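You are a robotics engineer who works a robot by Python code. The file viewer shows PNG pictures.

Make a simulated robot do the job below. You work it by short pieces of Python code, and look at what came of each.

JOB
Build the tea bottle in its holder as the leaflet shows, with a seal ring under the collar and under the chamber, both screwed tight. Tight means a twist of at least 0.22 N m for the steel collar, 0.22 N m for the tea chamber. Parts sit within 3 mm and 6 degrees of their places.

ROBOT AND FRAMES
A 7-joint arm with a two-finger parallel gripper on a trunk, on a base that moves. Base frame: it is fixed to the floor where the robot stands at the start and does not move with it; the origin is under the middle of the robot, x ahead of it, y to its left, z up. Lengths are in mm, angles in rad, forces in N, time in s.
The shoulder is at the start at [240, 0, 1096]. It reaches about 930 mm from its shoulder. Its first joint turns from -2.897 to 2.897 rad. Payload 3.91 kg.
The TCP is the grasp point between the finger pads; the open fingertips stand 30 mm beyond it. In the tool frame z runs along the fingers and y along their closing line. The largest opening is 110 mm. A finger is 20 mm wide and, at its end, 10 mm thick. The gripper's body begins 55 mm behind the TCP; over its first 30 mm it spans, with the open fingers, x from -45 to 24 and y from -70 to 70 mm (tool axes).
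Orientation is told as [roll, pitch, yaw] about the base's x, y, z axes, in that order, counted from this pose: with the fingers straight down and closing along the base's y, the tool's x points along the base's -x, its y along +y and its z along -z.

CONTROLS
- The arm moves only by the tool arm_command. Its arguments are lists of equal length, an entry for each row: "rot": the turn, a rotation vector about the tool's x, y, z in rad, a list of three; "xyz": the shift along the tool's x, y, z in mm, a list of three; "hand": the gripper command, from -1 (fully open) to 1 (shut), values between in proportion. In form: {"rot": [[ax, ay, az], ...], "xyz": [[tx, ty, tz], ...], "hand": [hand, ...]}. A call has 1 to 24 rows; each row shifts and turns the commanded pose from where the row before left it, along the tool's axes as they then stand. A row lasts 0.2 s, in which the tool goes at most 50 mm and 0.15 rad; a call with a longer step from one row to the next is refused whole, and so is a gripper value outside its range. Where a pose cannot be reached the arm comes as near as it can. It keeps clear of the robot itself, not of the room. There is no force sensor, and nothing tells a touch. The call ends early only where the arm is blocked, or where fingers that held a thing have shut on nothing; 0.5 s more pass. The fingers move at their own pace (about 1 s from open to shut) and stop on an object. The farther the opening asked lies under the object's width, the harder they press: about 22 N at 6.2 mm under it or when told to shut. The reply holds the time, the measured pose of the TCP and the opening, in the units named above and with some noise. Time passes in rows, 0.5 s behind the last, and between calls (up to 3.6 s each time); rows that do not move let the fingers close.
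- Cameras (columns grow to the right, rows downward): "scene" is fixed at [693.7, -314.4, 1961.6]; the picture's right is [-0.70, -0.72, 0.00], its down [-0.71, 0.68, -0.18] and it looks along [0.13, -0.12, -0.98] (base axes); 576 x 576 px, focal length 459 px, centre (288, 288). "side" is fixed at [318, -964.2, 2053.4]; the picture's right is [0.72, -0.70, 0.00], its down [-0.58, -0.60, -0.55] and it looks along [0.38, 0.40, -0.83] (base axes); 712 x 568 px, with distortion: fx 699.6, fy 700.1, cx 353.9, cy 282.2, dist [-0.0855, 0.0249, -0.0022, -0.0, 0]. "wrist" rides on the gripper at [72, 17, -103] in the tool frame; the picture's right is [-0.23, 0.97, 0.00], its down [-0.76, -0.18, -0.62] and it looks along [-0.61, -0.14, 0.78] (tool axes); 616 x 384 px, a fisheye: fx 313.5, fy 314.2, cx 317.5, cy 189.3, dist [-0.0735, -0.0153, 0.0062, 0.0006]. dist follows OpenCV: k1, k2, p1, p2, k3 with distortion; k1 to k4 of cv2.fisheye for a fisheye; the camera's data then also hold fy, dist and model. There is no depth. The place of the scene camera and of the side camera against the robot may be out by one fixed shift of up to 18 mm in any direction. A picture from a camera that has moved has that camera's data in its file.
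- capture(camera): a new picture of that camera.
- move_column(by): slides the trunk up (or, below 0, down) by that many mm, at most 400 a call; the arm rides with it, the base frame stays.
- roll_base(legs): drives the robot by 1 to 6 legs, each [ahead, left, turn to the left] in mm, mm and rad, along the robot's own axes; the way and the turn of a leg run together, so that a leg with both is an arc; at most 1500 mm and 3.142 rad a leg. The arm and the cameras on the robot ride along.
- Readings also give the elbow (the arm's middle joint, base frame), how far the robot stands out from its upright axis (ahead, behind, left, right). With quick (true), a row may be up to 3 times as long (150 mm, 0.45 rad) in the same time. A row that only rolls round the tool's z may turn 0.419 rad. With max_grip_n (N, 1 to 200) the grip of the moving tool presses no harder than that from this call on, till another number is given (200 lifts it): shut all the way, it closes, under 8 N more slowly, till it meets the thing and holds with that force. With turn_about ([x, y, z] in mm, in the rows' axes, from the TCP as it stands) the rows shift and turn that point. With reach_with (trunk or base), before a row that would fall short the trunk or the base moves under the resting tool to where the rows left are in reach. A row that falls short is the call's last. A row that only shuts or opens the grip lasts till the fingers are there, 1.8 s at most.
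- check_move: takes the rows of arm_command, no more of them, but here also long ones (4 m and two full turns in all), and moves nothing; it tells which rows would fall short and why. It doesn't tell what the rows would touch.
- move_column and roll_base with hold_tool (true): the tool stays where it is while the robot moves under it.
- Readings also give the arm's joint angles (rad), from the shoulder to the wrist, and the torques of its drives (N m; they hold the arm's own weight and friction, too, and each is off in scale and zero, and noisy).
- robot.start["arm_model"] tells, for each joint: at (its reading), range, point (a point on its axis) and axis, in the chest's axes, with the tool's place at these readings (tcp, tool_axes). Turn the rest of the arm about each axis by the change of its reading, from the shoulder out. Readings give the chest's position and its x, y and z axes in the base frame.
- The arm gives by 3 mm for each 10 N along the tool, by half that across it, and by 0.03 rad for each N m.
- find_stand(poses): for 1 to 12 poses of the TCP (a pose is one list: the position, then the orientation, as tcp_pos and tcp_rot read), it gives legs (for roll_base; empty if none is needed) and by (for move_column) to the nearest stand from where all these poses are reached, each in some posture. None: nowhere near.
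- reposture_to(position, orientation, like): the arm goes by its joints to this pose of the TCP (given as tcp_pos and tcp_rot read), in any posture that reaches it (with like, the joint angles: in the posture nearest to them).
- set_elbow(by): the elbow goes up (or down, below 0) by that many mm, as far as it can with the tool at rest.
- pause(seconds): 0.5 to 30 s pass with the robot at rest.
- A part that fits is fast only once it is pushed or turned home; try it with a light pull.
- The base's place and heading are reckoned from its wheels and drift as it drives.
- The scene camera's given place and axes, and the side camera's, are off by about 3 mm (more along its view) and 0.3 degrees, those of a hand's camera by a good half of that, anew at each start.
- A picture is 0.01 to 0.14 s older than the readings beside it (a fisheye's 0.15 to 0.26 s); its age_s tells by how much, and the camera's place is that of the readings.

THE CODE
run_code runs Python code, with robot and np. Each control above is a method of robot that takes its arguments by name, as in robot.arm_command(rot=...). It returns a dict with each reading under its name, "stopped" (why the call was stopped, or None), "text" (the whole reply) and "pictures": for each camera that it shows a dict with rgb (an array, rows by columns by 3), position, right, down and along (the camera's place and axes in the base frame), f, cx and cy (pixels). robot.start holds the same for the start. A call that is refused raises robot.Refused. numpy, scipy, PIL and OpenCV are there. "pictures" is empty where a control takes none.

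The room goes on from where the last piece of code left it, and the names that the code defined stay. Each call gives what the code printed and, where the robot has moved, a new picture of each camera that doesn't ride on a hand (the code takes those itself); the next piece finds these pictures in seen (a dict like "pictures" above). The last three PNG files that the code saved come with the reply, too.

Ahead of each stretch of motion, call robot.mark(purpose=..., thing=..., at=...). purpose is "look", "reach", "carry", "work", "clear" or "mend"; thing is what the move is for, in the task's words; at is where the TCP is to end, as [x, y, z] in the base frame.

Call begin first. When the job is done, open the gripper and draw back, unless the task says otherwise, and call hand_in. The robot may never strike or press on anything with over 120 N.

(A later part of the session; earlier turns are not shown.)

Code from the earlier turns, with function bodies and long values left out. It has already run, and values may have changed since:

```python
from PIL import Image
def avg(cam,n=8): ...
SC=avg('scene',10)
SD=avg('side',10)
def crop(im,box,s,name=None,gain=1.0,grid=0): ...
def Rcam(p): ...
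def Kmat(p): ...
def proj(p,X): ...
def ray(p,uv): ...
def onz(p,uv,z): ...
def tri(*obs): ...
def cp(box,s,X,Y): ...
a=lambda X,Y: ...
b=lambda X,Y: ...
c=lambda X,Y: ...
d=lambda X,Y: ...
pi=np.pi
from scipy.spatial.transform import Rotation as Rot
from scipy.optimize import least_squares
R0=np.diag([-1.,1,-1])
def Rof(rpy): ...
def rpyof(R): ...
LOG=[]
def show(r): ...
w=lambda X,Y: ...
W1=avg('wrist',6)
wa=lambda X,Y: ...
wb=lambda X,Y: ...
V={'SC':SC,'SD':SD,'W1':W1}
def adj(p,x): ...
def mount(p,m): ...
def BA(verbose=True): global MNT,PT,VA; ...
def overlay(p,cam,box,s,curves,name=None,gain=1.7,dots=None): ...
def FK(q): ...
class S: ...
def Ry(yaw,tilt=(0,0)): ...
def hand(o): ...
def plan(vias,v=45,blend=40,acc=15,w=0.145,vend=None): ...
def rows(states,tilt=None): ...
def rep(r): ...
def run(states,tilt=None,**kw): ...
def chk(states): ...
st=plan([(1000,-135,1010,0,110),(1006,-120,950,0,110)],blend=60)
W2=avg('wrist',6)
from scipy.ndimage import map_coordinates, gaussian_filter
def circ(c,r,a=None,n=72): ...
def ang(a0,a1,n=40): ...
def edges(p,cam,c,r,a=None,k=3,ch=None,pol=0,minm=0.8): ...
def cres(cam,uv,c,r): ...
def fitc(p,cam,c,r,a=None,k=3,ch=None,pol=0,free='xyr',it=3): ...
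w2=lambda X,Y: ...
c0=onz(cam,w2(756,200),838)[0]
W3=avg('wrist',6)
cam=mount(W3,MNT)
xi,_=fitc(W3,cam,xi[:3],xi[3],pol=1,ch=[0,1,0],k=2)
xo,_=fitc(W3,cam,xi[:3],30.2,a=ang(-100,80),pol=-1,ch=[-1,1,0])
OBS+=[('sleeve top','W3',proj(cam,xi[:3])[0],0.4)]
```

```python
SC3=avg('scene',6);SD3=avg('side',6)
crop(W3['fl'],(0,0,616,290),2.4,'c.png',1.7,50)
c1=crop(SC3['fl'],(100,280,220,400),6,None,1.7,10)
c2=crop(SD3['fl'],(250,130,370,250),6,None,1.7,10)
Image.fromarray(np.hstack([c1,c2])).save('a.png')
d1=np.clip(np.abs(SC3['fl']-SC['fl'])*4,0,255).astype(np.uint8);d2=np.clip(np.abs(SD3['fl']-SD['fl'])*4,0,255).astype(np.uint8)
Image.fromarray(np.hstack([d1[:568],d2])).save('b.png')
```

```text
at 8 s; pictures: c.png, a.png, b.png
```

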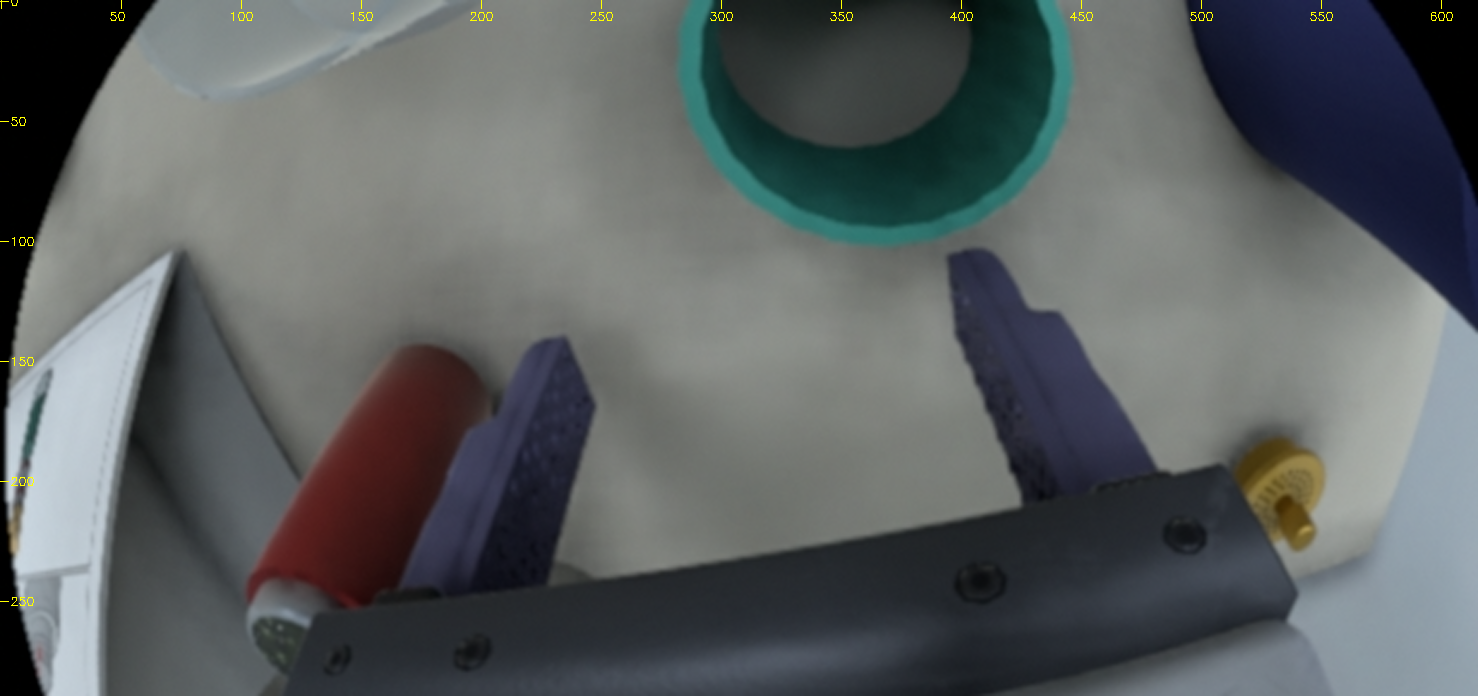

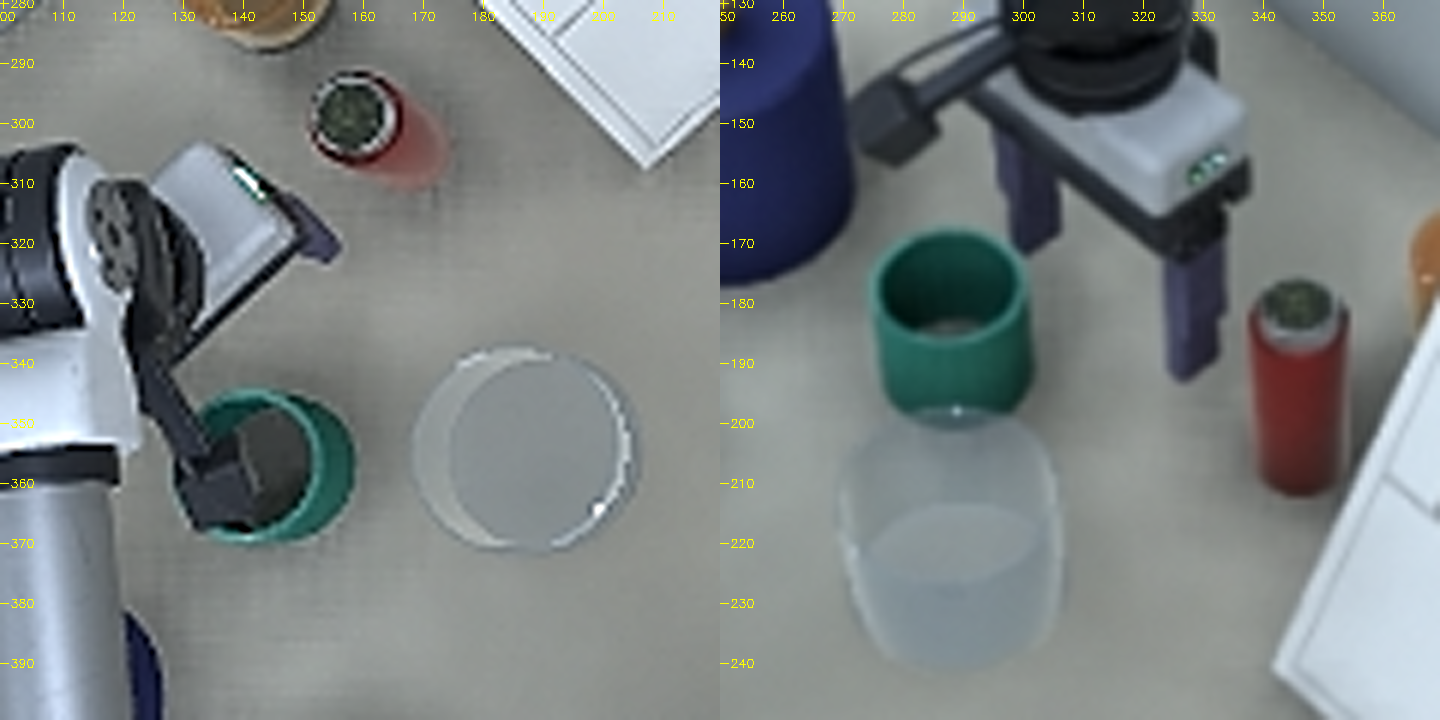

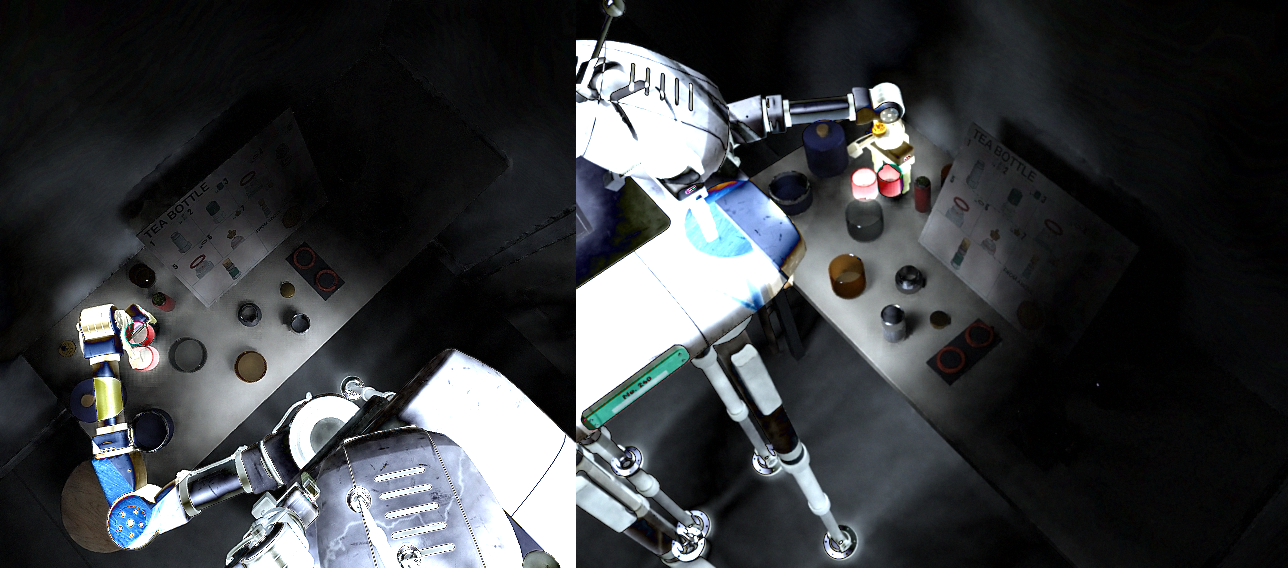

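```python
# ---- general model fit: named parameters, point and circle observations ----
W1['q']=LOG[0]['joint angles'];W2['q']=LOG[1]['joint angles'];W3['q']=LOG[2]['joint angles']
def chest():
    o=np.array([np.array(r['tcp_pos'])-FK(r['joint angles'])[0] for r in LOG])
    e=np.array([Rot.from_matrix(Rof(r['tcp_rot'])@FK(r['joint angles'])[1].T).as_rotvec() for r in LOG])
    return o,e
o,e=chest();print(o.round(1),e.round(4))
CH=np.array([462.6,-295.0,1096.8])
Rm=np.mean([FK(w_['q'])[1].T@Rcam(w_).T for w_ in(W1,W2,W3)],0);Rm=Rot.from_matrix(Rm).as_matrix();print(Rm.T.round(4))
print([ (FK(w_['q'])[1].T@(w_['position']-CH-FK(w_['q'])[0])).round(1) for w_ in(W1,W2,W3)])
PAR={};PRI={};TERMS=[]
def par(n,v,s=None):
    PAR[n]=np.atleast_1d(np.array(v,float))
    if s is not None: PRI[n]=(PAR[n].copy(),np.ones_like(PAR[n])*np.array(s,float))
def toolpose(v,P=None):
    P=P or PAR;p=V[v]
    if 'fk' not in p: p['fk']=FK(p['q'])[:2]
    e=P['e'+v];return p['fk'][0]+CH+e[:3],Rot.from_rotvec(e[3:]).as_matrix()@p['fk'][1]
def camof(v,P=None):
    P=P or PAR
    if v in('SC','SD'): return adj(V[v],P['e'+v]+np.r_[P['shift'],0,0,0])
    if v=='T': t,R=np.zeros(3),np.eye(3);q=dict(W1)
    else: t,R=toolpose(v,P);q=dict(V[v])
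    m=P['mount'];Rc=R@Rot.from_rotvec(m[3:]).as_matrix()@Rm
    q['position']=t+R@(np.array([72,17,-103.])+m[:3]);q['right'],q['down'],q['along']=Rc.T
    return q
def addview(v,p): V[v]=p;par('e'+v,np.zeros(6),[.35]*3+[.0008]*3)
def camdeps(v): return ['shift','e'+v] if v in('SC','SD') else (['mount'] if v=='T' else ['mount','e'+v])
def term(name,deps,f):
    global TERMS
    TERMS=[t for t in TERMS if t[0]!=name]+[(name,deps,f)]
def addpt(n,v,uv,s): term(n+'@'+v,camdeps(v)+[n],lambda P:(proj(camof(v,P),P[n])[0]-np.array(uv))/s)
def addcirc(name,v,uv,deps,g,s=0.25):
    uv=uv[::max(1,len(uv)//24)];wt=np.sqrt(min(1,6/len(uv)))/s
    term(name+'@'+v,camdeps(v)+deps,lambda P:cres(camof(v,P),uv,*g(P))*wt)
def solve(it=4,show=()):
    global SIG
    names=list(PAR);off=dict(zip(names,np.r_[0,np.cumsum([len(PAR[n]) for n in names])]));N=sum(len(PAR[n]) for n in names)
    for k in range(it):
        H=np.eye(N)*1e-5;g=np.zeros(N);cost={}
        for n,(m,s) in PRI.items():
            i=off[n]+np.arange(len(m));H[i,i]+=1/s**2;g[i]+=(PAR[n]-m)/s**2;cost['prior '+n]=(((PAR[n]-m)/s)**2).sum()
        for name,deps,f in TERMS:
            r0=np.atleast_1d(f(PAR));J=[];idx=[]
            for n in dict.fromkeys(deps):
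                for j in range(len(PAR[n])):
                    P=dict(PAR);P[n]=PAR[n].copy();h=1e-5 if (len(PAR[n])==6 and j>2) else 1e-3;P[n][j]+=h
                    J.append((np.atleast_1d(f(P))-r0)/h);idx.append(off[n]+j)
            J=np.array(J).T;wt=1/np.sqrt(1+(r0/2)**2)
            H[np.ix_(idx,idx)]+=J.T@(J*wt[:,None]);g[idx]+=J.T@(r0*wt);cost[name]=(r0**2).sum()
        dx=-np.linalg.solve(H,g)
        for n in names: PAR[n]=PAR[n]+dx[off[n]:off[n]+len(PAR[n])]
    sd=np.sqrt(np.diag(np.linalg.inv(H)));SIG={n:sd[off[n]:off[n]+len(PAR[n])] for n in names}
    print('chi2',round(sum(cost.values()),1),'worst',[(k,round(float(v),1)) for k,v in sorted(cost.items(),key=lambda t:-t[1])[:6]])
    for n in show: print('  ',n,PAR[n].round(4 if len(PAR[n])==6 else 2),'+-',SIG[n].round(4 if len(PAR[n])==6 else 2))
par('shift',[0,0,0],12);par('mount',np.zeros(6),[1.7]*3+[.0035]*3)
for v in('SC','SD'): par('e'+v,np.zeros(6),[3.5]*3+[.006]*3)
for v in('W1','W2','W3'): addview(v,V[v])
for n,X in PT.items(): par(n,X)
for n,v,uv,s in OBS:
    if v!='W3' and not(n=='sleeve top' and v=='W2'): addpt(n,v,uv,s)
# finger tips in the wrist picture
par('fing',[9,54.5,30],[1,1,0.4])
fb=lambda X,Y:cp((160,80),4,X,Y)
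fuv=np.array([fb(203,269),fb(253,381),fb(1058,86),fb(1067,215)])
term('fingers',['mount','fing'],lambda P:((proj(camof('T',P),P['fing']*np.array([[1,-1,1],[-1,-1,1],[1,1,1],[-1,1,1]]))-fuv)/0.7).ravel())
fs=lambda X,Y:cp((325,160),8,X,Y)
def f_(P):
    t,R=toolpose('W1',P);return ((proj(camof('SD',P),t+np.array([[9,54.5,30],[-9,54.5,30],[9,-63.5,29.5],[-9,-63.5,29.5]])@R.T)-np.array([fs(164,282),fs(226,236),fs(567,607),fs(631,560)]))/0.8).ravel()
term('fingersSD',['shift','eSD','eW1'],f_)
for A,B in[('ringA','ringB'),('tray1','tray3'),('tray2','tray4'),('tray1','tray2'),('leaf bl','leaf br'),('leaf tl','leaf tr'),('pl1','pl3')]:
    term('lvl'+A+B,[A,B],lambda P,A=A,B=B:(P[A][2]-P[B][2])/0.7)
par('sl',[26.8,30.2,48]);par('sl2',[962,-88])
cam=camof('W2');c0=onz(cam,w2(756,200),842)[0]
xi,ui=fitc(W2,cam,c0,26.8,pol=1,ch=[0,1,0]);xo,uo=fitc(W2,cam,xi[:3],30.2,a=ang(-100,80),pol=-1,ch=[-1,1,0]);xb,ub=fitc(W2,cam,[xo[0],xo[1],794],xo[3],a=ang(125,210),pol=-1,ch=[-1,1,0],free='z',k=5)
addcirc('sli','W2',ui,['sleeve top','sl'],lambda P:(P['sleeve top'],P['sl'][0]));addcirc('slo','W2',uo,['sleeve top','sl'],lambda P:(P['sleeve top'],P['sl'][1]))
addcirc('slb','W2',ub,['sleeve top','sl'],lambda P:(P['sleeve top']-[0,0,P['sl'][2]],P['sl'][1]))
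cam=camof('W3');c0=onz(cam,w2(876,62),842)[0];print(c0)
xi,ui=fitc(W3,cam,c0,26.8,a=ang(-115,90),pol=1,ch=[0,1,0],k=8);xo,uo=fitc(W3,cam,xi[:3],xi[3]+3.4,a=ang(-115,90),pol=-1,ch=[-1,1,0]);xb,ub=fitc(W3,cam,[xi[0],xi[1],794],xi[3],a=ang(-100,70),pol=1,ch=[-1,1,0],free='z',k=5)
c2_=lambda P:np.r_[P['sl2'],P['sleeve top'][2]]
dp=['sleeve top','sl','sl2']
addcirc('sli','W3',ui,dp,lambda P:(c2_(P),P['sl'][0]));addcirc('slo','W3',uo,dp,lambda P:(c2_(P),P['sl'][1]));addcirc('slb','W3',ub,dp,lambda P:(c2_(P)-[0,0,P['sl'][2]],P['sl'][0]),0.5)
u_=cp((250,130),6,951-720,284)
term('sl2@SD',camdeps('SD')+dp,lambda P,u_=u_:(proj(camof('SD',P),c2_(P))[0]-u_)/0.4)
addpt('leaf bl','W3',w2(177,250),1.2);addpt('knob','W3',w2(1303,536),1.0);addpt('strainer','W3',w2(1286,495),1.5)
PAR['sl2']=xi[:2]
solve(5,['shift','mount','fing','sl','sl2','sleeve top','btop','ringA','ringB','collar top','strainer','knob','leaf bl','leaf tl','tray1'])
```

```text
[[ 462.1 -294.5 1096. ]
 [ 463.  -295.2 1097.7]
 [ 462.7 -295.8 1097.1]] [[-0.0003  0.0012  0.0019]
 [-0.0013 -0.0023 -0.0019]
 [-0.0006 -0.0006 -0.0016]]
[[-0.2288  0.9735 -0.0001]
 [-0.7612 -0.179  -0.6234]
 [-0.6068 -0.1425  0.7819]]
[array([  72.6,   18.7, -101.6]), array([  71.6,   16.5, -103.2]), array([  72.3,   18.7, -102.4])]
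  fit [1005.65 -122.7   842.     26.84] n 72 rms 0.15
  fit [1005.45 -122.66  842.     30.22] n 40 rms 0.14
  fit [1005.45 -122.66  793.64   30.22] n 40 rms 0.19
[953.31363493 -93.04745169 842.        ]
  fit [954.   -91.89 842.    27.68] n 40 rms 0.24
  fit [953.94 -91.92 842.    31.02] n 40 rms 0.27
  fit [954.   -91.89 790.43  27.68] n 40 rms 0.49
chi2 64.5 worst [('slo@W3', 7.1), ('sli@W3', 5.7), ('fingersSD', 5.4), ('prior mount', 4.5), ('slb@W2', 2.9), ('redtop@W1', 2.3)]
   shift [-5.4  -5.67 -6.83] +- [3.94 3.5  3.62]
   mount [ 0.8903 -0.7108 -0.7283 -0.0062 -0.0026 -0.0016] +- [0.7038 0.3833 1.129  0.0016 0.002  0.0018]
   fing [ 9.12 54.81 29.95] +- [0.22 0.49 0.39]
   sl [26.1  29.26 48.15] +- [0.15 0.16 0.57]
   sl2 [952.24 -92.73] +- [0.73 0.43]
   sleeve top [1003.38 -121.58  849.14] +- [0.79 0.42 1.36]
   btop [ 797.   -776.42  930.24] +- [1.58 1.48 2.7 ]
   ringA [ 859.4  -546.83  819.05] +- [1.16 0.9  2.08]
   ringB [ 779.11 -546.34  819.11] +- [1.23 1.08 2.11]
   collar top [ 851.34 -348.31  835.9 ] +- [1.11 0.94 2.68]
   strainer [1102.34   31.94  813.85] +- [1.92 1.8  2.65]
   knob [1100.     28.95  833.5 ] +- [1.75 1.54 2.1 ]
   leaf bl [ 940.03 -283.77  801.6 ] +- [0.93 0.74 1.43]
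   leaf tl [1088.98 -287.2  1062.55] +- [1.73 1.36 2.37]
   tray1 [ 894.23 -513.29  800.99] +- [1.23 0.92 1.98]
at 8 s; pictures: none, as the robot has not moved
```

```python
S.p=S.p+np.array([0.8,-0.8,-0.2])
def look(name,n=6):
    p=avg('wrist',n);p['q']=LOG[-1]['joint angles'];p['grip']=LOG[-1]['grip_width'];addview(name,p);return p
robot.mark(purpose='mend',thing='green sleeve',at=[952,-93,859])
r=run(plan([(1003,-92.7,859,0,80),(952.2,-92.7,859,0,80)],blend=14,v=25,acc=12))
W4=look('W4');cam=camof('W4')
overlay(W4,cam,(120,0,520,260),3,[circ(c2_(PAR),PAR['sl'][0]),circ(c2_(PAR),PAR['sl'][1]),circ(c2_(PAR)-[0,0,48],PAR['sl'][1])],'c.png');
```

```text
t 9.3 stop None cmd [952.2 -92.7 859. ] 0.0 | err [ 0.8  0.1 -0.6] [-0.001  0.001 -0.001] | grip 79.2
   q [-1.492, 1.531, 1.632, 2.026, 1.634, 1.534, 2.606] tau [0.51, 16.84, -7.79, 2.59, -0.18, -0.04, -0.16] elbow [628.0, 60.2, 1078.0] trunk [-611.0, 71.0] cmd-FK [ 461.8 -295.1 1096.2] FKrot [ 0.0008  0.0003 -0.0008]
at 9 s; pictures: scene, side, c.png
```

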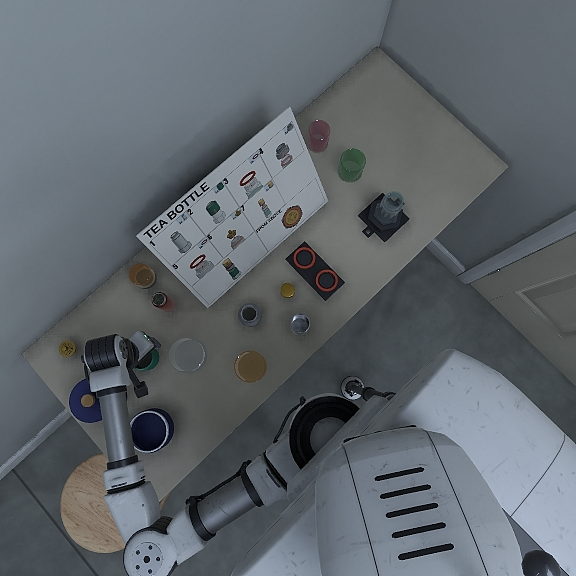

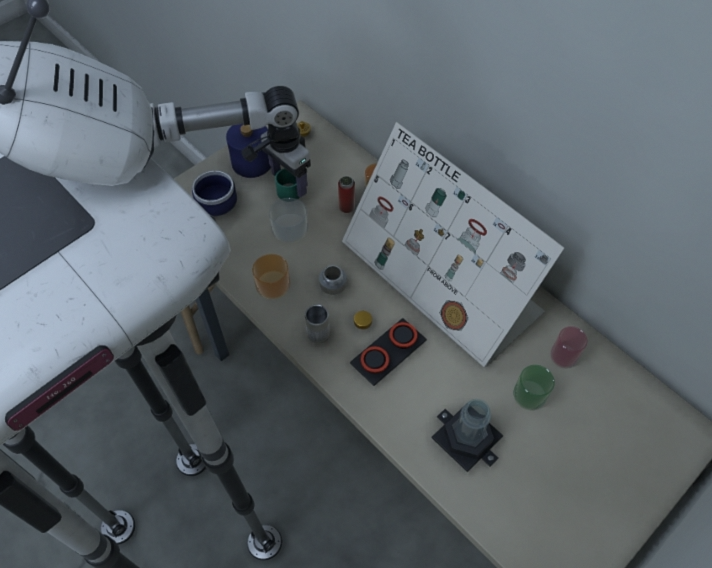

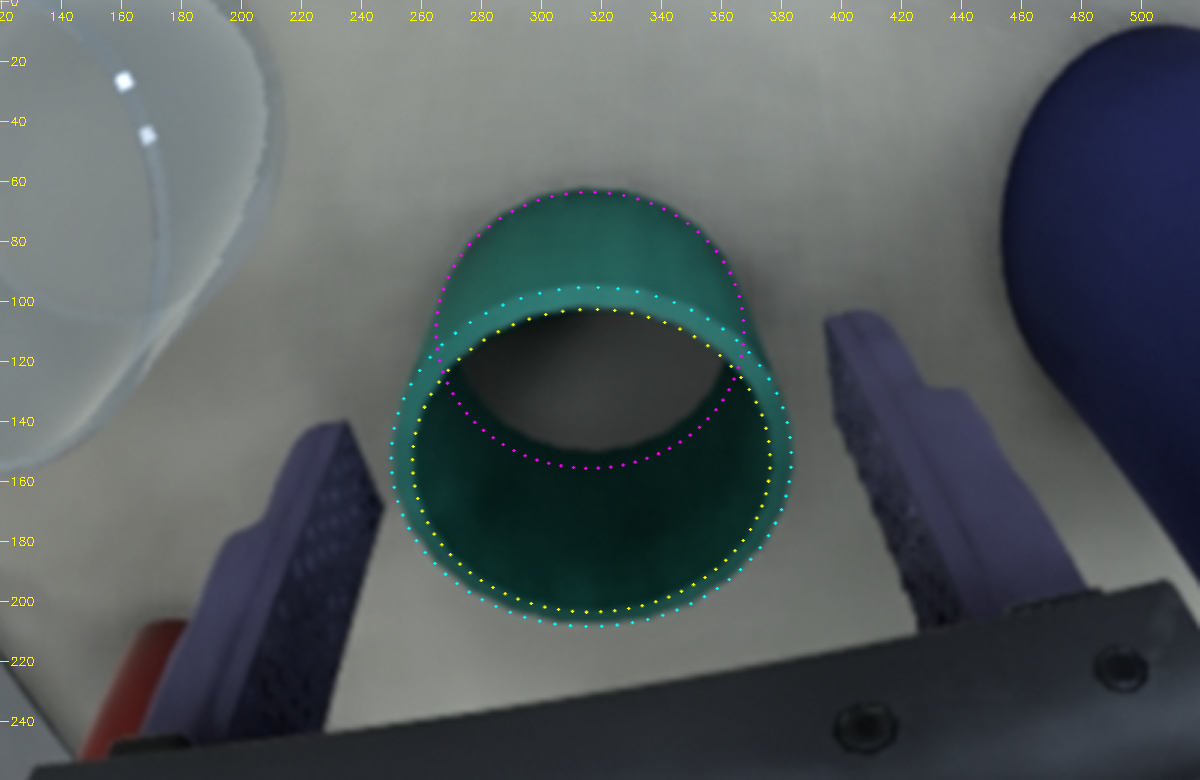

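```python
xi,ui=fitc(W4,cam,c2_(PAR),PAR['sl'][0],pol=1,ch=[0,1,0]);xo,uo=fitc(W4,cam,c2_(PAR),PAR['sl'][1],a=ang(-100,80),pol=1,ch=[1,1,1]);xb,ub=fitc(W4,cam,[xo[0],xo[1],801],xo[3],a=ang(110,225),pol=-1,ch=[-1,1,0],free='z',k=4)
addcirc('sli','W4',ui,dp,lambda P:(c2_(P),P['sl'][0]));addcirc('slo','W4',uo,dp,lambda P:(c2_(P),P['sl'][1]));addcirc('slb','W4',ub,dp,lambda P:(c2_(P)-[0,0,P['sl'][2]],P['sl'][1]))
solve(3,['mount','sl','sl2','sleeve top','btop'])
def here(o=None,dz=0): return np.r_[S.p+[0,0,dz],S.yaw,S.open if o is None else o]
robot.mark(purpose='reach',thing='green sleeve',at=S.p.round().tolist())
r=run([here(0)])
if 53<r['grip_width']<61:
    robot.mark(purpose='carry',thing='green sleeve',at=[797,-776,888])
    r=run(plan([(952.2,-92.7,985,0,0),(850,-290,1020,0,0),(803,-700,1015,0,0)],blend=[60,90]))
    W5=look('W5');crop(W5['fl'],(60,0,520,260),3,'c.png',1.7,20)
```

```text
fit [951.94 -92.45 849.14  26.04] n 72 rms 0.25
  fit [951.65 -92.38 849.14  29.25] n 40 rms 0.22
  fit [951.65 -92.38 802.01  29.25] n 40 rms 0.28
chi2 80.3 worst [('slo@W3', 7.4), ('sli@W3', 6.1), ('fingersSD', 5.7), ('slo@W4', 5.6), ('slb@W4', 4.7), ('prior mount', 3.6)]
   mount [ 1.0502 -0.4674 -0.7631 -0.0047 -0.0033 -0.0015] +- [0.691  0.3555 1.1257 0.0014 0.0018 0.0017]
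   sl [26.16 29.33 48.48] +- [0.12 0.13 0.47]
   sl2 [952.29 -92.57] +- [0.71 0.34]
   sleeve top [1003.59 -121.68  848.65] +- [0.77 0.42 1.25]
   btop [ 797.1  -776.96  930.52] +- [1.56 1.45 2.69]
t 10.7 stop None cmd [952.2 -92.7 859. ] 0.0 | err [ 0.7  0.2 -0.2] [-0.001  0.001 -0.001] | grip 58.6
   q [-1.492, 1.531, 1.632, 2.026, 1.632, 1.534, 2.606] tau [0.64, 16.28, -7.47, 2.62, -0.12, -0.15, -0.13] elbow [624.7, 62.2, 1078.4] trunk [-611.0, 71.0] cmd-FK [ 462.  -294.7 1096.2] FKrot [-0.0009  0.0013 -0.0007]
t 15.0 stop None cmd [ 803. -700. 1015.] 0.0 | err [-1.6  1.2 -0.2] [-0.001  0.001  0.001] | grip 58.6
   q [0.061, 1.906, 1.497, 1.864, 1.227, 1.543, 1.21] tau [1.23, 16.85, -7.72, 0.16, -0.18, -0.18, -0.17] elbow [897.8, -349.3, 1217.7] trunk [-611.0, 71.0] cmd-FK [ 463.4 -295.8 1097.6] FKrot [ 0.0013  0.0016 -0.0009]
at 15 s; pictures: scene, side, c.png
```

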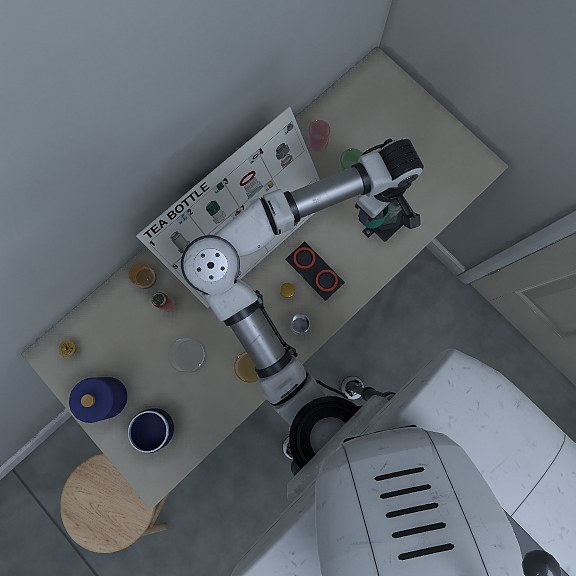

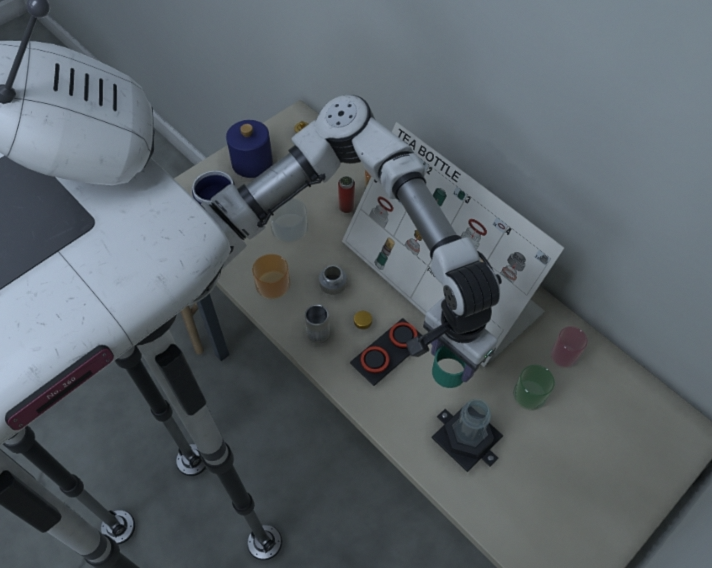

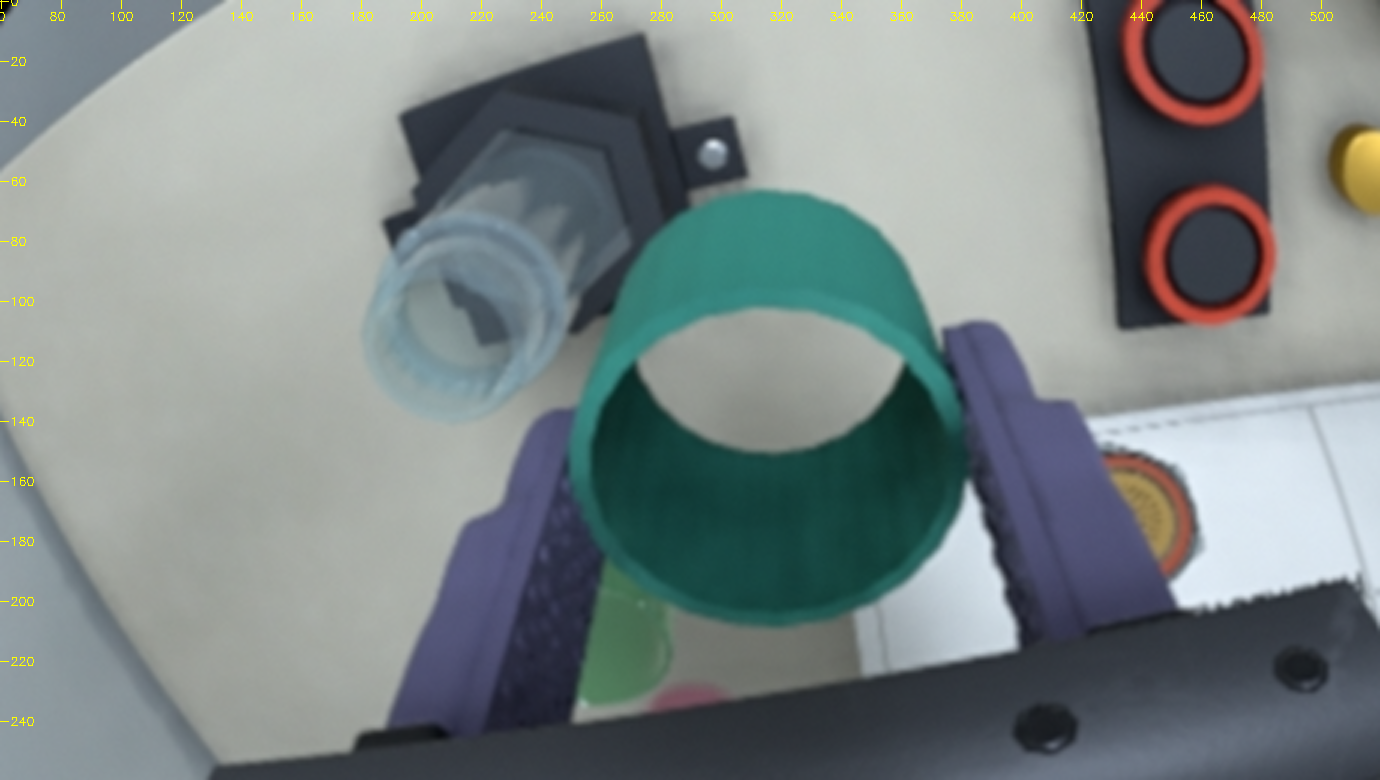

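```python
w5=lambda X,Y:cp((60,0),3,X,Y)
for n,u,s in[('pl1',w5(644,31),1),('pl2',w5(398,115),1),('screw',w5(712,154),.7),('tray1',w5(1269,313),1),('tray4',w5(1118,329),1)]: addpt(n,'W5',u,s)
cam=camof('W5')
par('rg',[21.5,28.3])
for n,a_ in(('ringA',None),('ringB',ang(-120,100))):
    xo,uo=fitc(W5,cam,PAR[n],28.3,a=a_,pol=-1,ch=[1,-1,0],k=4);xi,ui=fitc(W5,cam,xo[:3],21.5,a=a_,pol=1,ch=[1,-1,0])
    addpt(n,'W5',proj(cam,(xo[:3]+xi[:3])/2)[0],0.4)
solve(3,['mount','btop','ringA','ringB','pl1','pl2','pl3','pl4','screw'])
cam=camof('W5');bt=PAR['btop']
W5h=avg('wrist',16);W5['fl']=W5h['fl']
def enh(p,box,s,lo=2,hi=99.5):
    x0,y0,x1,y1=box;c_=p['fl'][y0:y1,x0:x1];l,h=np.percentile(c_,[lo,hi]);return {'fl':(p['fl']-l)*255/(h-l)}
box=(170,30,290,150)
i1=overlay(enh(W5,box,6),cam,box,6,[],None,1)
i2=overlay(enh(W5,box,6),cam,box,6,[circ(bt,20),circ(bt,17),circ(bt-[0,0,18],25),circ(bt-[0,0,95],25)],None,1)
Image.fromarray(np.hstack([i1,i2])).save('a.png')
cs=[circ(bt,20),circ(bt,17),circ(bt-[0,0,18],25),circ(bt-[0,0,95],25)]
i1=overlay(SC,camof('SC'),(362,183,412,233),14,cs);i2=overlay(SD,camof('SD'),(440,392,510,462),10,cs)
Image.fromarray(np.hstack([i1,i2])).save('b.png')
```

```text
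fit [ 858.07 -546.72  819.05   28.19] n 72 rms 0.27
  fit [ 858.51 -546.21  819.05   21.07] n 72 rms 0.13
  fit [ 778.15 -546.12  819.11   28.27] n 40 rms 0.16
  fit [ 778.37 -545.89  819.11   21.18] n 40 rms 0.11
chi2 85.6 worst [('slo@W3', 7.5), ('sli@W3', 6.1), ('slo@W4', 5.7), ('fingersSD', 5.3), ('slb@W4', 4.7), ('prior eW1', 3.3)]
   mount [ 0.8941 -0.4269 -0.7782 -0.0051 -0.0026 -0.0001] +- [0.6726 0.3442 1.1095 0.0013 0.0017 0.0013]
   btop [ 796.02 -776.09  930.59] +- [1.34 1.01 2.59]
   ringA [ 858.64 -546.73  819.25] +- [0.91 0.61 1.55]
   ringB [ 778.53 -546.1   819.3 ] +- [0.86 0.7  1.61]
   pl1 [ 746.67 -729.25  799.13] +- [1.05 0.83 2.18]
   pl2 [ 744.69 -821.19  801.6 ] +- [1.11 1.01 2.19]
   pl3 [ 845.73 -731.18  799.15] +- [1.31 1.41 2.28]
   pl4 [ 843.84 -822.35  802.85] +- [1.28 1.05 2.3 ]
   screw [ 795.62 -717.61  802.44] +- [1.02 0.75 2.09]
at 15 s; pictures: a.png, b.png
```

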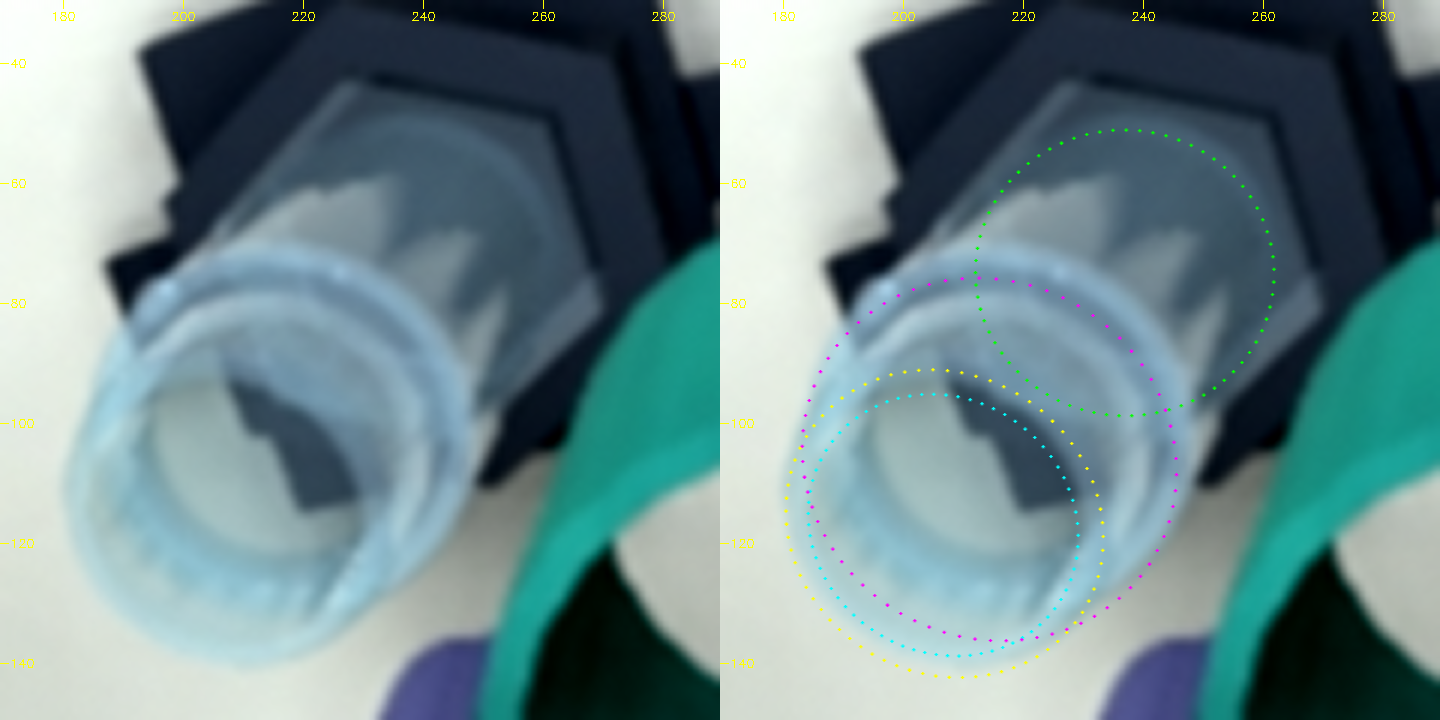

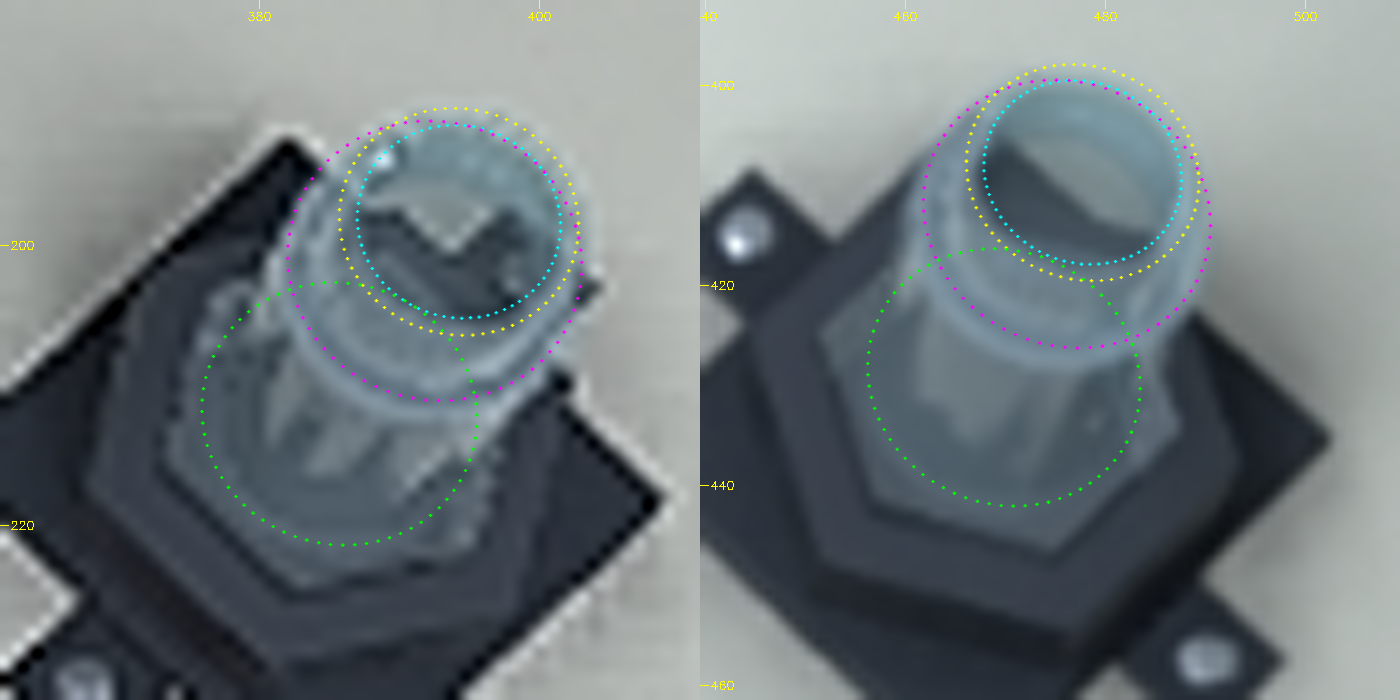

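```python
par('bxy',[795.5,-776]);par('bsh',[903,25]);par('bnk',[928,19.3]);par('bft',[832,25])
bc=lambda n:(lambda P:(np.r_[P['bxy'],P[n][0]],P[n][1]))
def obsc(name,v,deps,g,a=None,k=2.5,ch=None,pol=0,s=0.3,p=None):
    c_,r_=g(PAR);uv=edges(V[v] if p is None else p,camof(v),c_,r_,a,k,ch,pol)
    e=cres(camof(v),uv,c_,r_);print(' ',name,v,len(uv),'res',e.mean().round(2),e.std().round(2))
    addcirc(name,v,uv,deps,g,s);return uv
def toward(v,c_): dv=camof(v)['position'][:2]-np.array(c_[:2]);return np.degrees(np.arctan2(dv[1],dv[0]))
for rep_ in range(2):
    for v in('W5','SC','SD'):
        t_=toward(v,PAR['bxy'])
        obsc('bsh',v,['bxy','bsh'],bc('bsh'),ang(t_-75,t_+75),k=2.0 if v=='W5' else 1.2,ch=[-1,0,1.5],pol=-1)
        obsc('bnk',v,['bxy','bnk'],bc('bnk'),ang(t_+125,t_+235),k=3 if v=='W5' else 1.5,ch=[-1,0,1],pol=-1,s=0.5)
    t_=toward('W5',PAR['bxy'])
    obsc('bft','W5',['bxy','bft'],bc('bft'),ang(t_-55,t_+55),k=2,ch=[0,0,1],pol=-1,s=0.5)
    term('same r',['bft','bsh'],lambda P:(P['bft'][1]-P['bsh'][1])/0.2)
    term('in holder',['bxy','pl1','pl2','pl3','pl4'],lambda P:((P['pl1']+P['pl2']+P['pl3']+P['pl4'])[:2]/4-P['bxy'])/1.0)
    solve(3,['bxy','bsh','bnk','bft'])
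# held part, in a frame with z up: origin TCP, axes as the base's at yaw 0
def camH():
    q=camof('T');q=dict(q)
    for k in('position','right','down','along'): q[k]=R0@q[k]
    return q
ch_=camH()
xi,_=fitc(W5,ch_,[0,0,-10],PAR['sl'][0],pol=1,ch=[0,1,0],a=ang(-120,90),free='xy');xo,_=fitc(W5,ch_,[0,0,-10],PAR['sl'][0],pol=-1,ch=[1,0,0],a=ang(120,215),free='xy')
xb,_=fitc(W5,ch_,[0,0,-59],PAR['sl'][1],a=ang(100,235),pol=-1,ch=[-1,1,0],free='xy')
print(toolpose('W4')[0],toolpose('W5')[0])
```

```text
bsh W5 31 res -0.94 0.41
  bnk W5 40 res -1.41 0.26
  bsh SC 38 res -0.26 0.35
  bnk SC 40 res -0.41 0.12
  bsh SD 38 res -0.29 0.3
  bnk SD 40 res -0.6 0.12
  bft W5 35 res -0.98 0.32
chi2 102.3 worst [('slo@W3', 7.5), ('bsh@W5', 6.6), ('sli@W3', 6.2), ('slo@W4', 5.8), ('fingersSD', 5.5), ('slb@W4', 4.7)]
   bxy [ 794.93 -775.79] +- [0.79 0.61]
   bsh [906.43  26.44] +- [1.62 0.29]
   bnk [929.08  20.25] +- [1.9  0.81]
   bft [835.34  26.42] +- [2.22 0.34]
  bsh W5 40 res -0.12 0.46
  bnk W5 40 res -0.04 0.17
  bsh SC 38 res -0.03 0.28
  bnk SC 40 res 0.06 0.09
  bsh SD 39 res -0.02 0.22
  bnk SD 40 res 0.03 0.15
  bft W5 25 res 0.0 0.23
chi2 110.2 worst [('bsh@W5', 13.3), ('slo@W3', 7.5), ('sli@W3', 6.2), ('slo@W4', 5.8), ('fingersSD', 5.5), ('bsh@SC', 4.7)]
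   bxy [ 794.79 -775.77] +- [0.78 0.61]
   bsh [907.1   26.64] +- [1.52 0.23]
   bnk [929.24  20.24] +- [1.91 0.81]
   bft [836.18  26.6 ] +- [2.06 0.3 ]
  fit [ -1.17  -0.18 -10.    26.15] n 38 rms 0.27
  fit [ -1.13  -0.21 -10.    26.15] n 37 rms 0.41
  fit [ -0.91  -0.5  -59.    29.33] n 40 rms 0.21
[953.08035023 -92.6639902  859.8247162 ] [ 802.37710502 -699.27209493 1014.29311337]
at 15 s; pictures: none, as the robot has not moved
```

```python
r=run(plan([(795.8,-775.4,1012,0,0),(795.8,-775.4,995,0,0)],blend=20,v=30))
W6=look('W6',12);cam=camof('W6');print(toolpose('W6')[0])
SD6=avg('side',6)
cs=[circ(*bc('bsh')(PAR)),circ(*bc('bnk')(PAR)),circ(*bc('bft')(PAR))]
box=(240,0,400,170)
i1=overlay(enh(W6,box,6),cam,box,4.5,[],None,1);i2=overlay(enh(W6,box,6),cam,box,4.5,cs,None,1)
Image.fromarray(np.hstack([i1,i2])).save('a.png')
box=(170,30,290,150)
i1=overlay(enh(W5,box,6),camof('W5'),box,6,cs,None,1);i2=overlay(SD6,camof('SD'),(435,370,525,460),8,cs)
Image.fromarray(np.hstack([i1,i2])).save('b.png')
```

```text
t 16.5 stop None cmd [ 795.8 -775.4  995. ] 0.0 | err [ 0.6 -1.4  0.8] [-0.001  0.001 -0.001] | grip 58.6
   q [0.284, 1.866, 1.585, 1.63, 1.276, 1.539, 1.234] tau [-0.24, 18.21, -7.5, 0.69, 0.0, -0.26, -0.12] elbow [883.7, -422.1, 1199.4] trunk [-611.0, 71.0] cmd-FK [ 462.2 -293.8 1096.6] FKrot [-0.0007  0.001   0.0004]
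[ 796.20862685 -776.63685059  995.15116367]
at 17 s; pictures: scene, side, a.png, b.png
```

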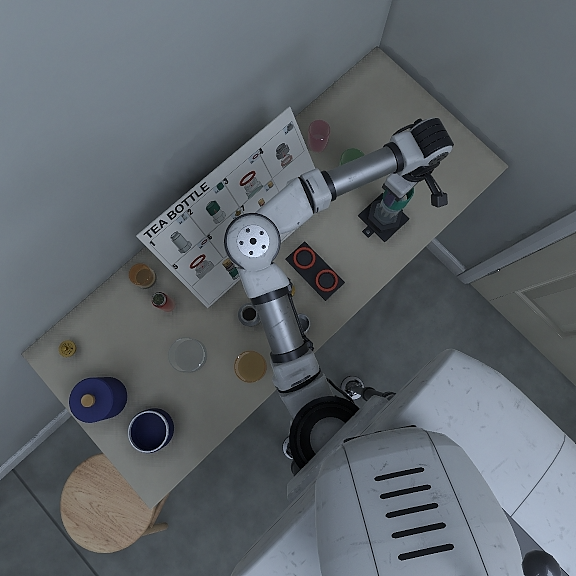

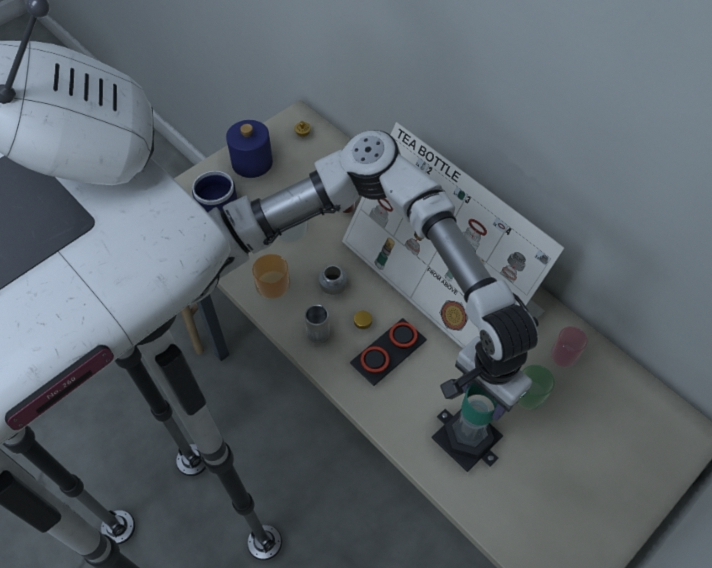

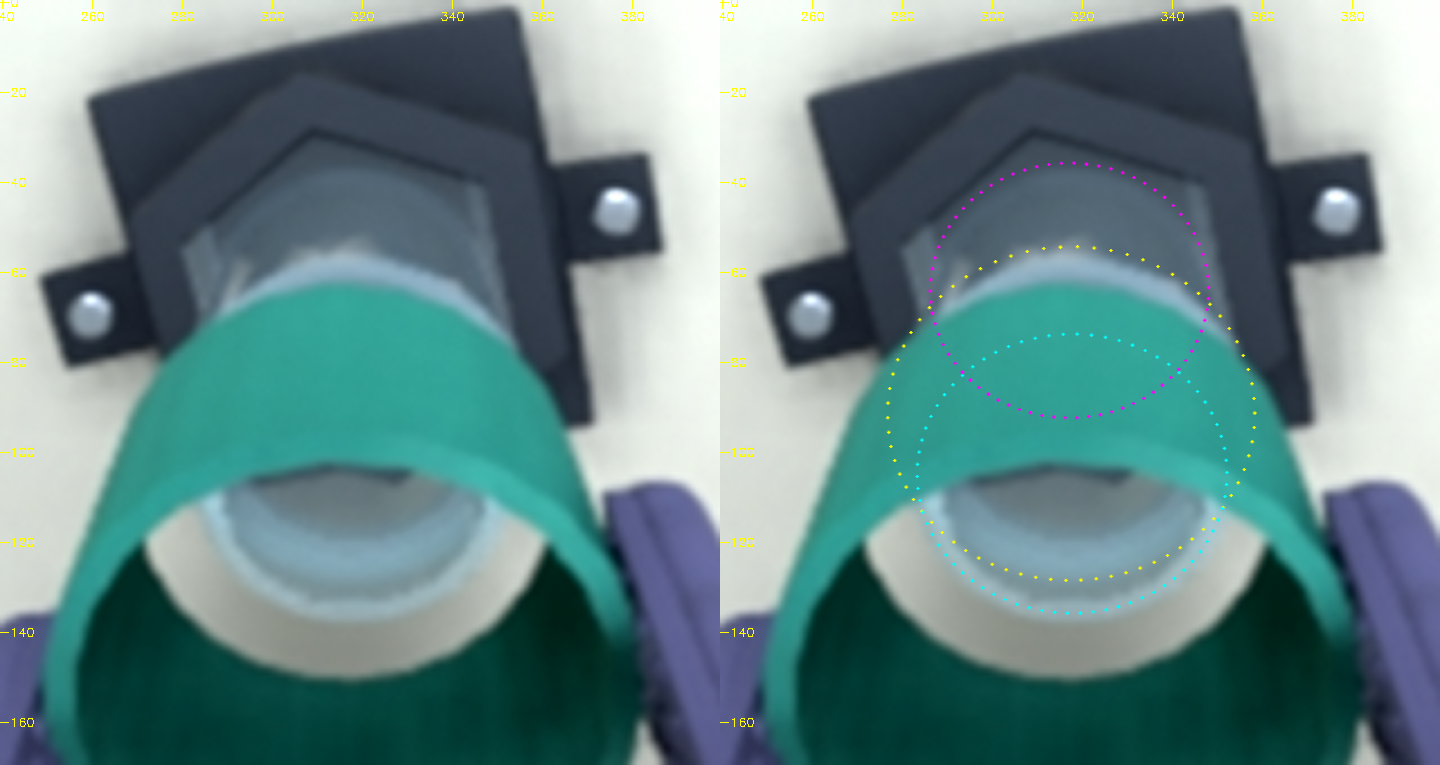

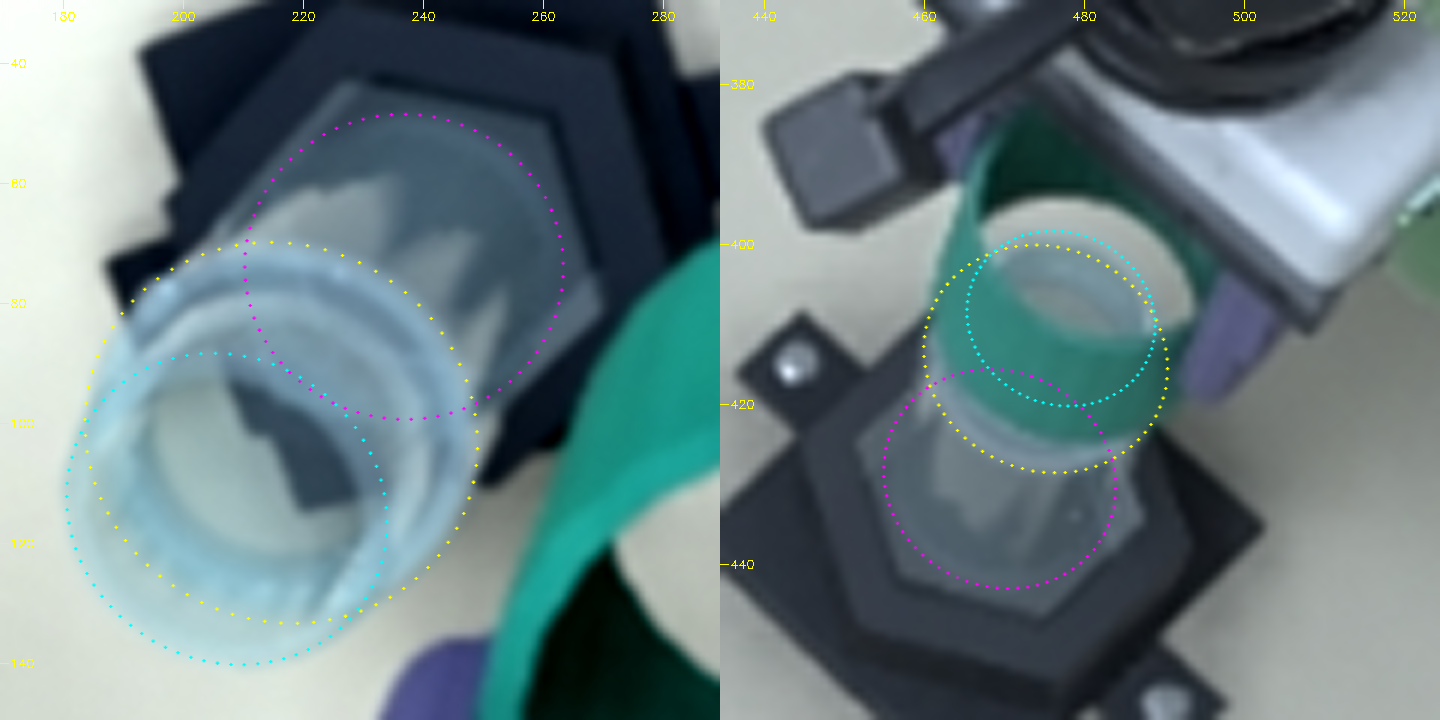

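```python
w6=lambda X,Y:cp((240,0),4.5,X,Y);w5z=lambda X,Y:cp((170,30),6,X,Y)
par('screw2',[794,-835,802])
for n,u,s in[('pl1',w6(522,6),1),('pl2',w6(85,98),1),('screw',w6(617,211),.6),('screw2',w6(90,316),.6),('pl3',w6(596,425),1)]: addpt(n,'W6',u,s)
addpt('screw2','SD',d(484,887),.4)
term('lvlscrew',['screw','screw2'],lambda P:(P['screw'][2]-P['screw2'][2])/0.3)
term('in holder2',['bxy','screw','screw2'],lambda P:((P['screw']+P['screw2'])[:2]/2-P['bxy'])/0.7)
term('fits',['bsh'],lambda P:(P['bsh'][1]-25.3)/0.3)
par('bni',[929,17])
term('neck lvl',['bni','bnk'],lambda P:(P['bni'][0]-P['bnk'][0])/0.3)
for rep_ in range(2):
    v='W6';t_=toward(v,PAR['bxy'])
    obsc('bsh',v,['bxy','bsh'],bc('bsh'),ang(t_-45,t_+45),k=3,ch=[-1,0,1.3],pol=-1)
    obsc('bnk',v,['bxy','bnk'],bc('bnk'),ang(t_+110,t_+250),k=3,ch=[-1,0,1],pol=-1,s=0.4)
    obsc('bni',v,['bxy','bni'],bc('bni'),ang(t_+110,t_+250),k=2.5,ch=[1,1,1],pol=1,s=0.4)
    obsc('bft',v,['bxy','bft'],bc('bft'),ang(t_-70,t_+70),k=2,ch=[0,0,1],pol=-1,s=0.5)
    for v in('W5','SC','SD'):
        t_=toward(v,PAR['bxy'])
        obsc('bsh',v,['bxy','bsh'],bc('bsh'),ang(t_-75,t_+75),k=2.0 if v=='W5' else 1.2,ch=[-1,0,1.5],pol=-1,s=0.5)
    solve(3,['bxy','bsh','bnk','bni','bft','screw','screw2','mount'])
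ch_=camH()
xb,_=fitc(W6,ch_,[0,0,-59.5],PAR['sl'][1],a=ang(100,235),pol=-1,ch=[-1,1,0],free='xy')
xb2,_=fitc(W6,ch_,[0,0,-59.5],PAR['sl'][0],a=ang(-85,60),pol=-1,ch=[1,1,1],free='xy')
t,R=toolpose('W6');print(t,t+R@R0@((xb[:3]+xb2[:3])/2))
```

```text
bsh W6 38 res 2.2 0.34
  bnk W6 40 res -1.68 0.43
  bni W6 21 res -1.98 0.41
  bft W6 26 res 0.53 1.16
  bsh W5 39 res -0.01 0.42
  bsh SC 39 res -0.05 0.31
  bsh SD 39 res 0.01 0.2
chi2 168.3 worst [('bft@W6', 40.6), ('bsh@W5', 9.0), ('slo@W3', 7.3), ('bsh@W6', 6.1), ('sli@W3', 6.0), ('slo@W4', 5.5)]
   bxy [ 795.49 -775.67] +- [0.73 0.4 ]
   bsh [906.05  25.95] +- [1.52 0.21]
   bnk [928.66  20.77] +- [1.43 0.33]
   bni [928.63  17.75] +- [1.43 0.29]
   bft [834.6   26.12] +- [1.94 0.25]
   screw [ 796.16 -717.49  803.24] +- [0.84 0.52 1.71]
   screw2 [ 794.61 -833.57  803.25] +- [0.94 0.68 1.72]
   mount [ 1.0694 -0.495  -0.6506 -0.005  -0.0038 -0.0013] +- [0.6522 0.3214 1.0801 0.0012 0.0015 0.0012]
  bsh W6 40 res 0.16 0.32
  bnk W6 40 res -0.05 0.22
  bni W6 40 res -0.19 0.32
  bft W6 34 res 0.06 0.24
  bsh W5 39 res -0.39 0.51
  bsh SC 39 res -0.07 0.32
  bsh SD 39 res -0.03 0.2
chi2 127.5 worst [('bsh@W5', 9.9), ('slo@W3', 7.4), ('bsh@W6', 6.6), ('sli@W3', 6.1), ('slo@W4', 5.6), ('fingersSD', 4.7)]
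   bxy [ 795.44 -775.65] +- [0.73 0.4 ]
   bsh [905.65  25.83] +- [1.52 0.21]
   bnk [928.86  20.7 ] +- [1.45 0.35]
   bni [928.87  17.77] +- [1.45 0.34]
   bft [834.45  25.93] +- [1.94 0.25]
   screw [ 796.08 -717.52  803.27] +- [0.84 0.52 1.71]
   screw2 [ 794.51 -833.6   803.27] +- [0.94 0.68 1.72]
   mount [ 1.0036 -0.4587 -0.6639 -0.0047 -0.0034 -0.0012] +- [0.6519 0.3218 1.0804 0.0012 0.0015 0.0012]
  fit [ -0.8   -0.11 -59.5   29.33] n 40 rms 0.25
  fit [ -0.64  -0.2  -59.5   26.15] n 40 rms 0.23
[ 795.7587911  -776.56927328  994.95714606] [ 794.97486578 -776.77011251  935.45808542]
at 17 s; pictures: none, as the robot has not moved
```

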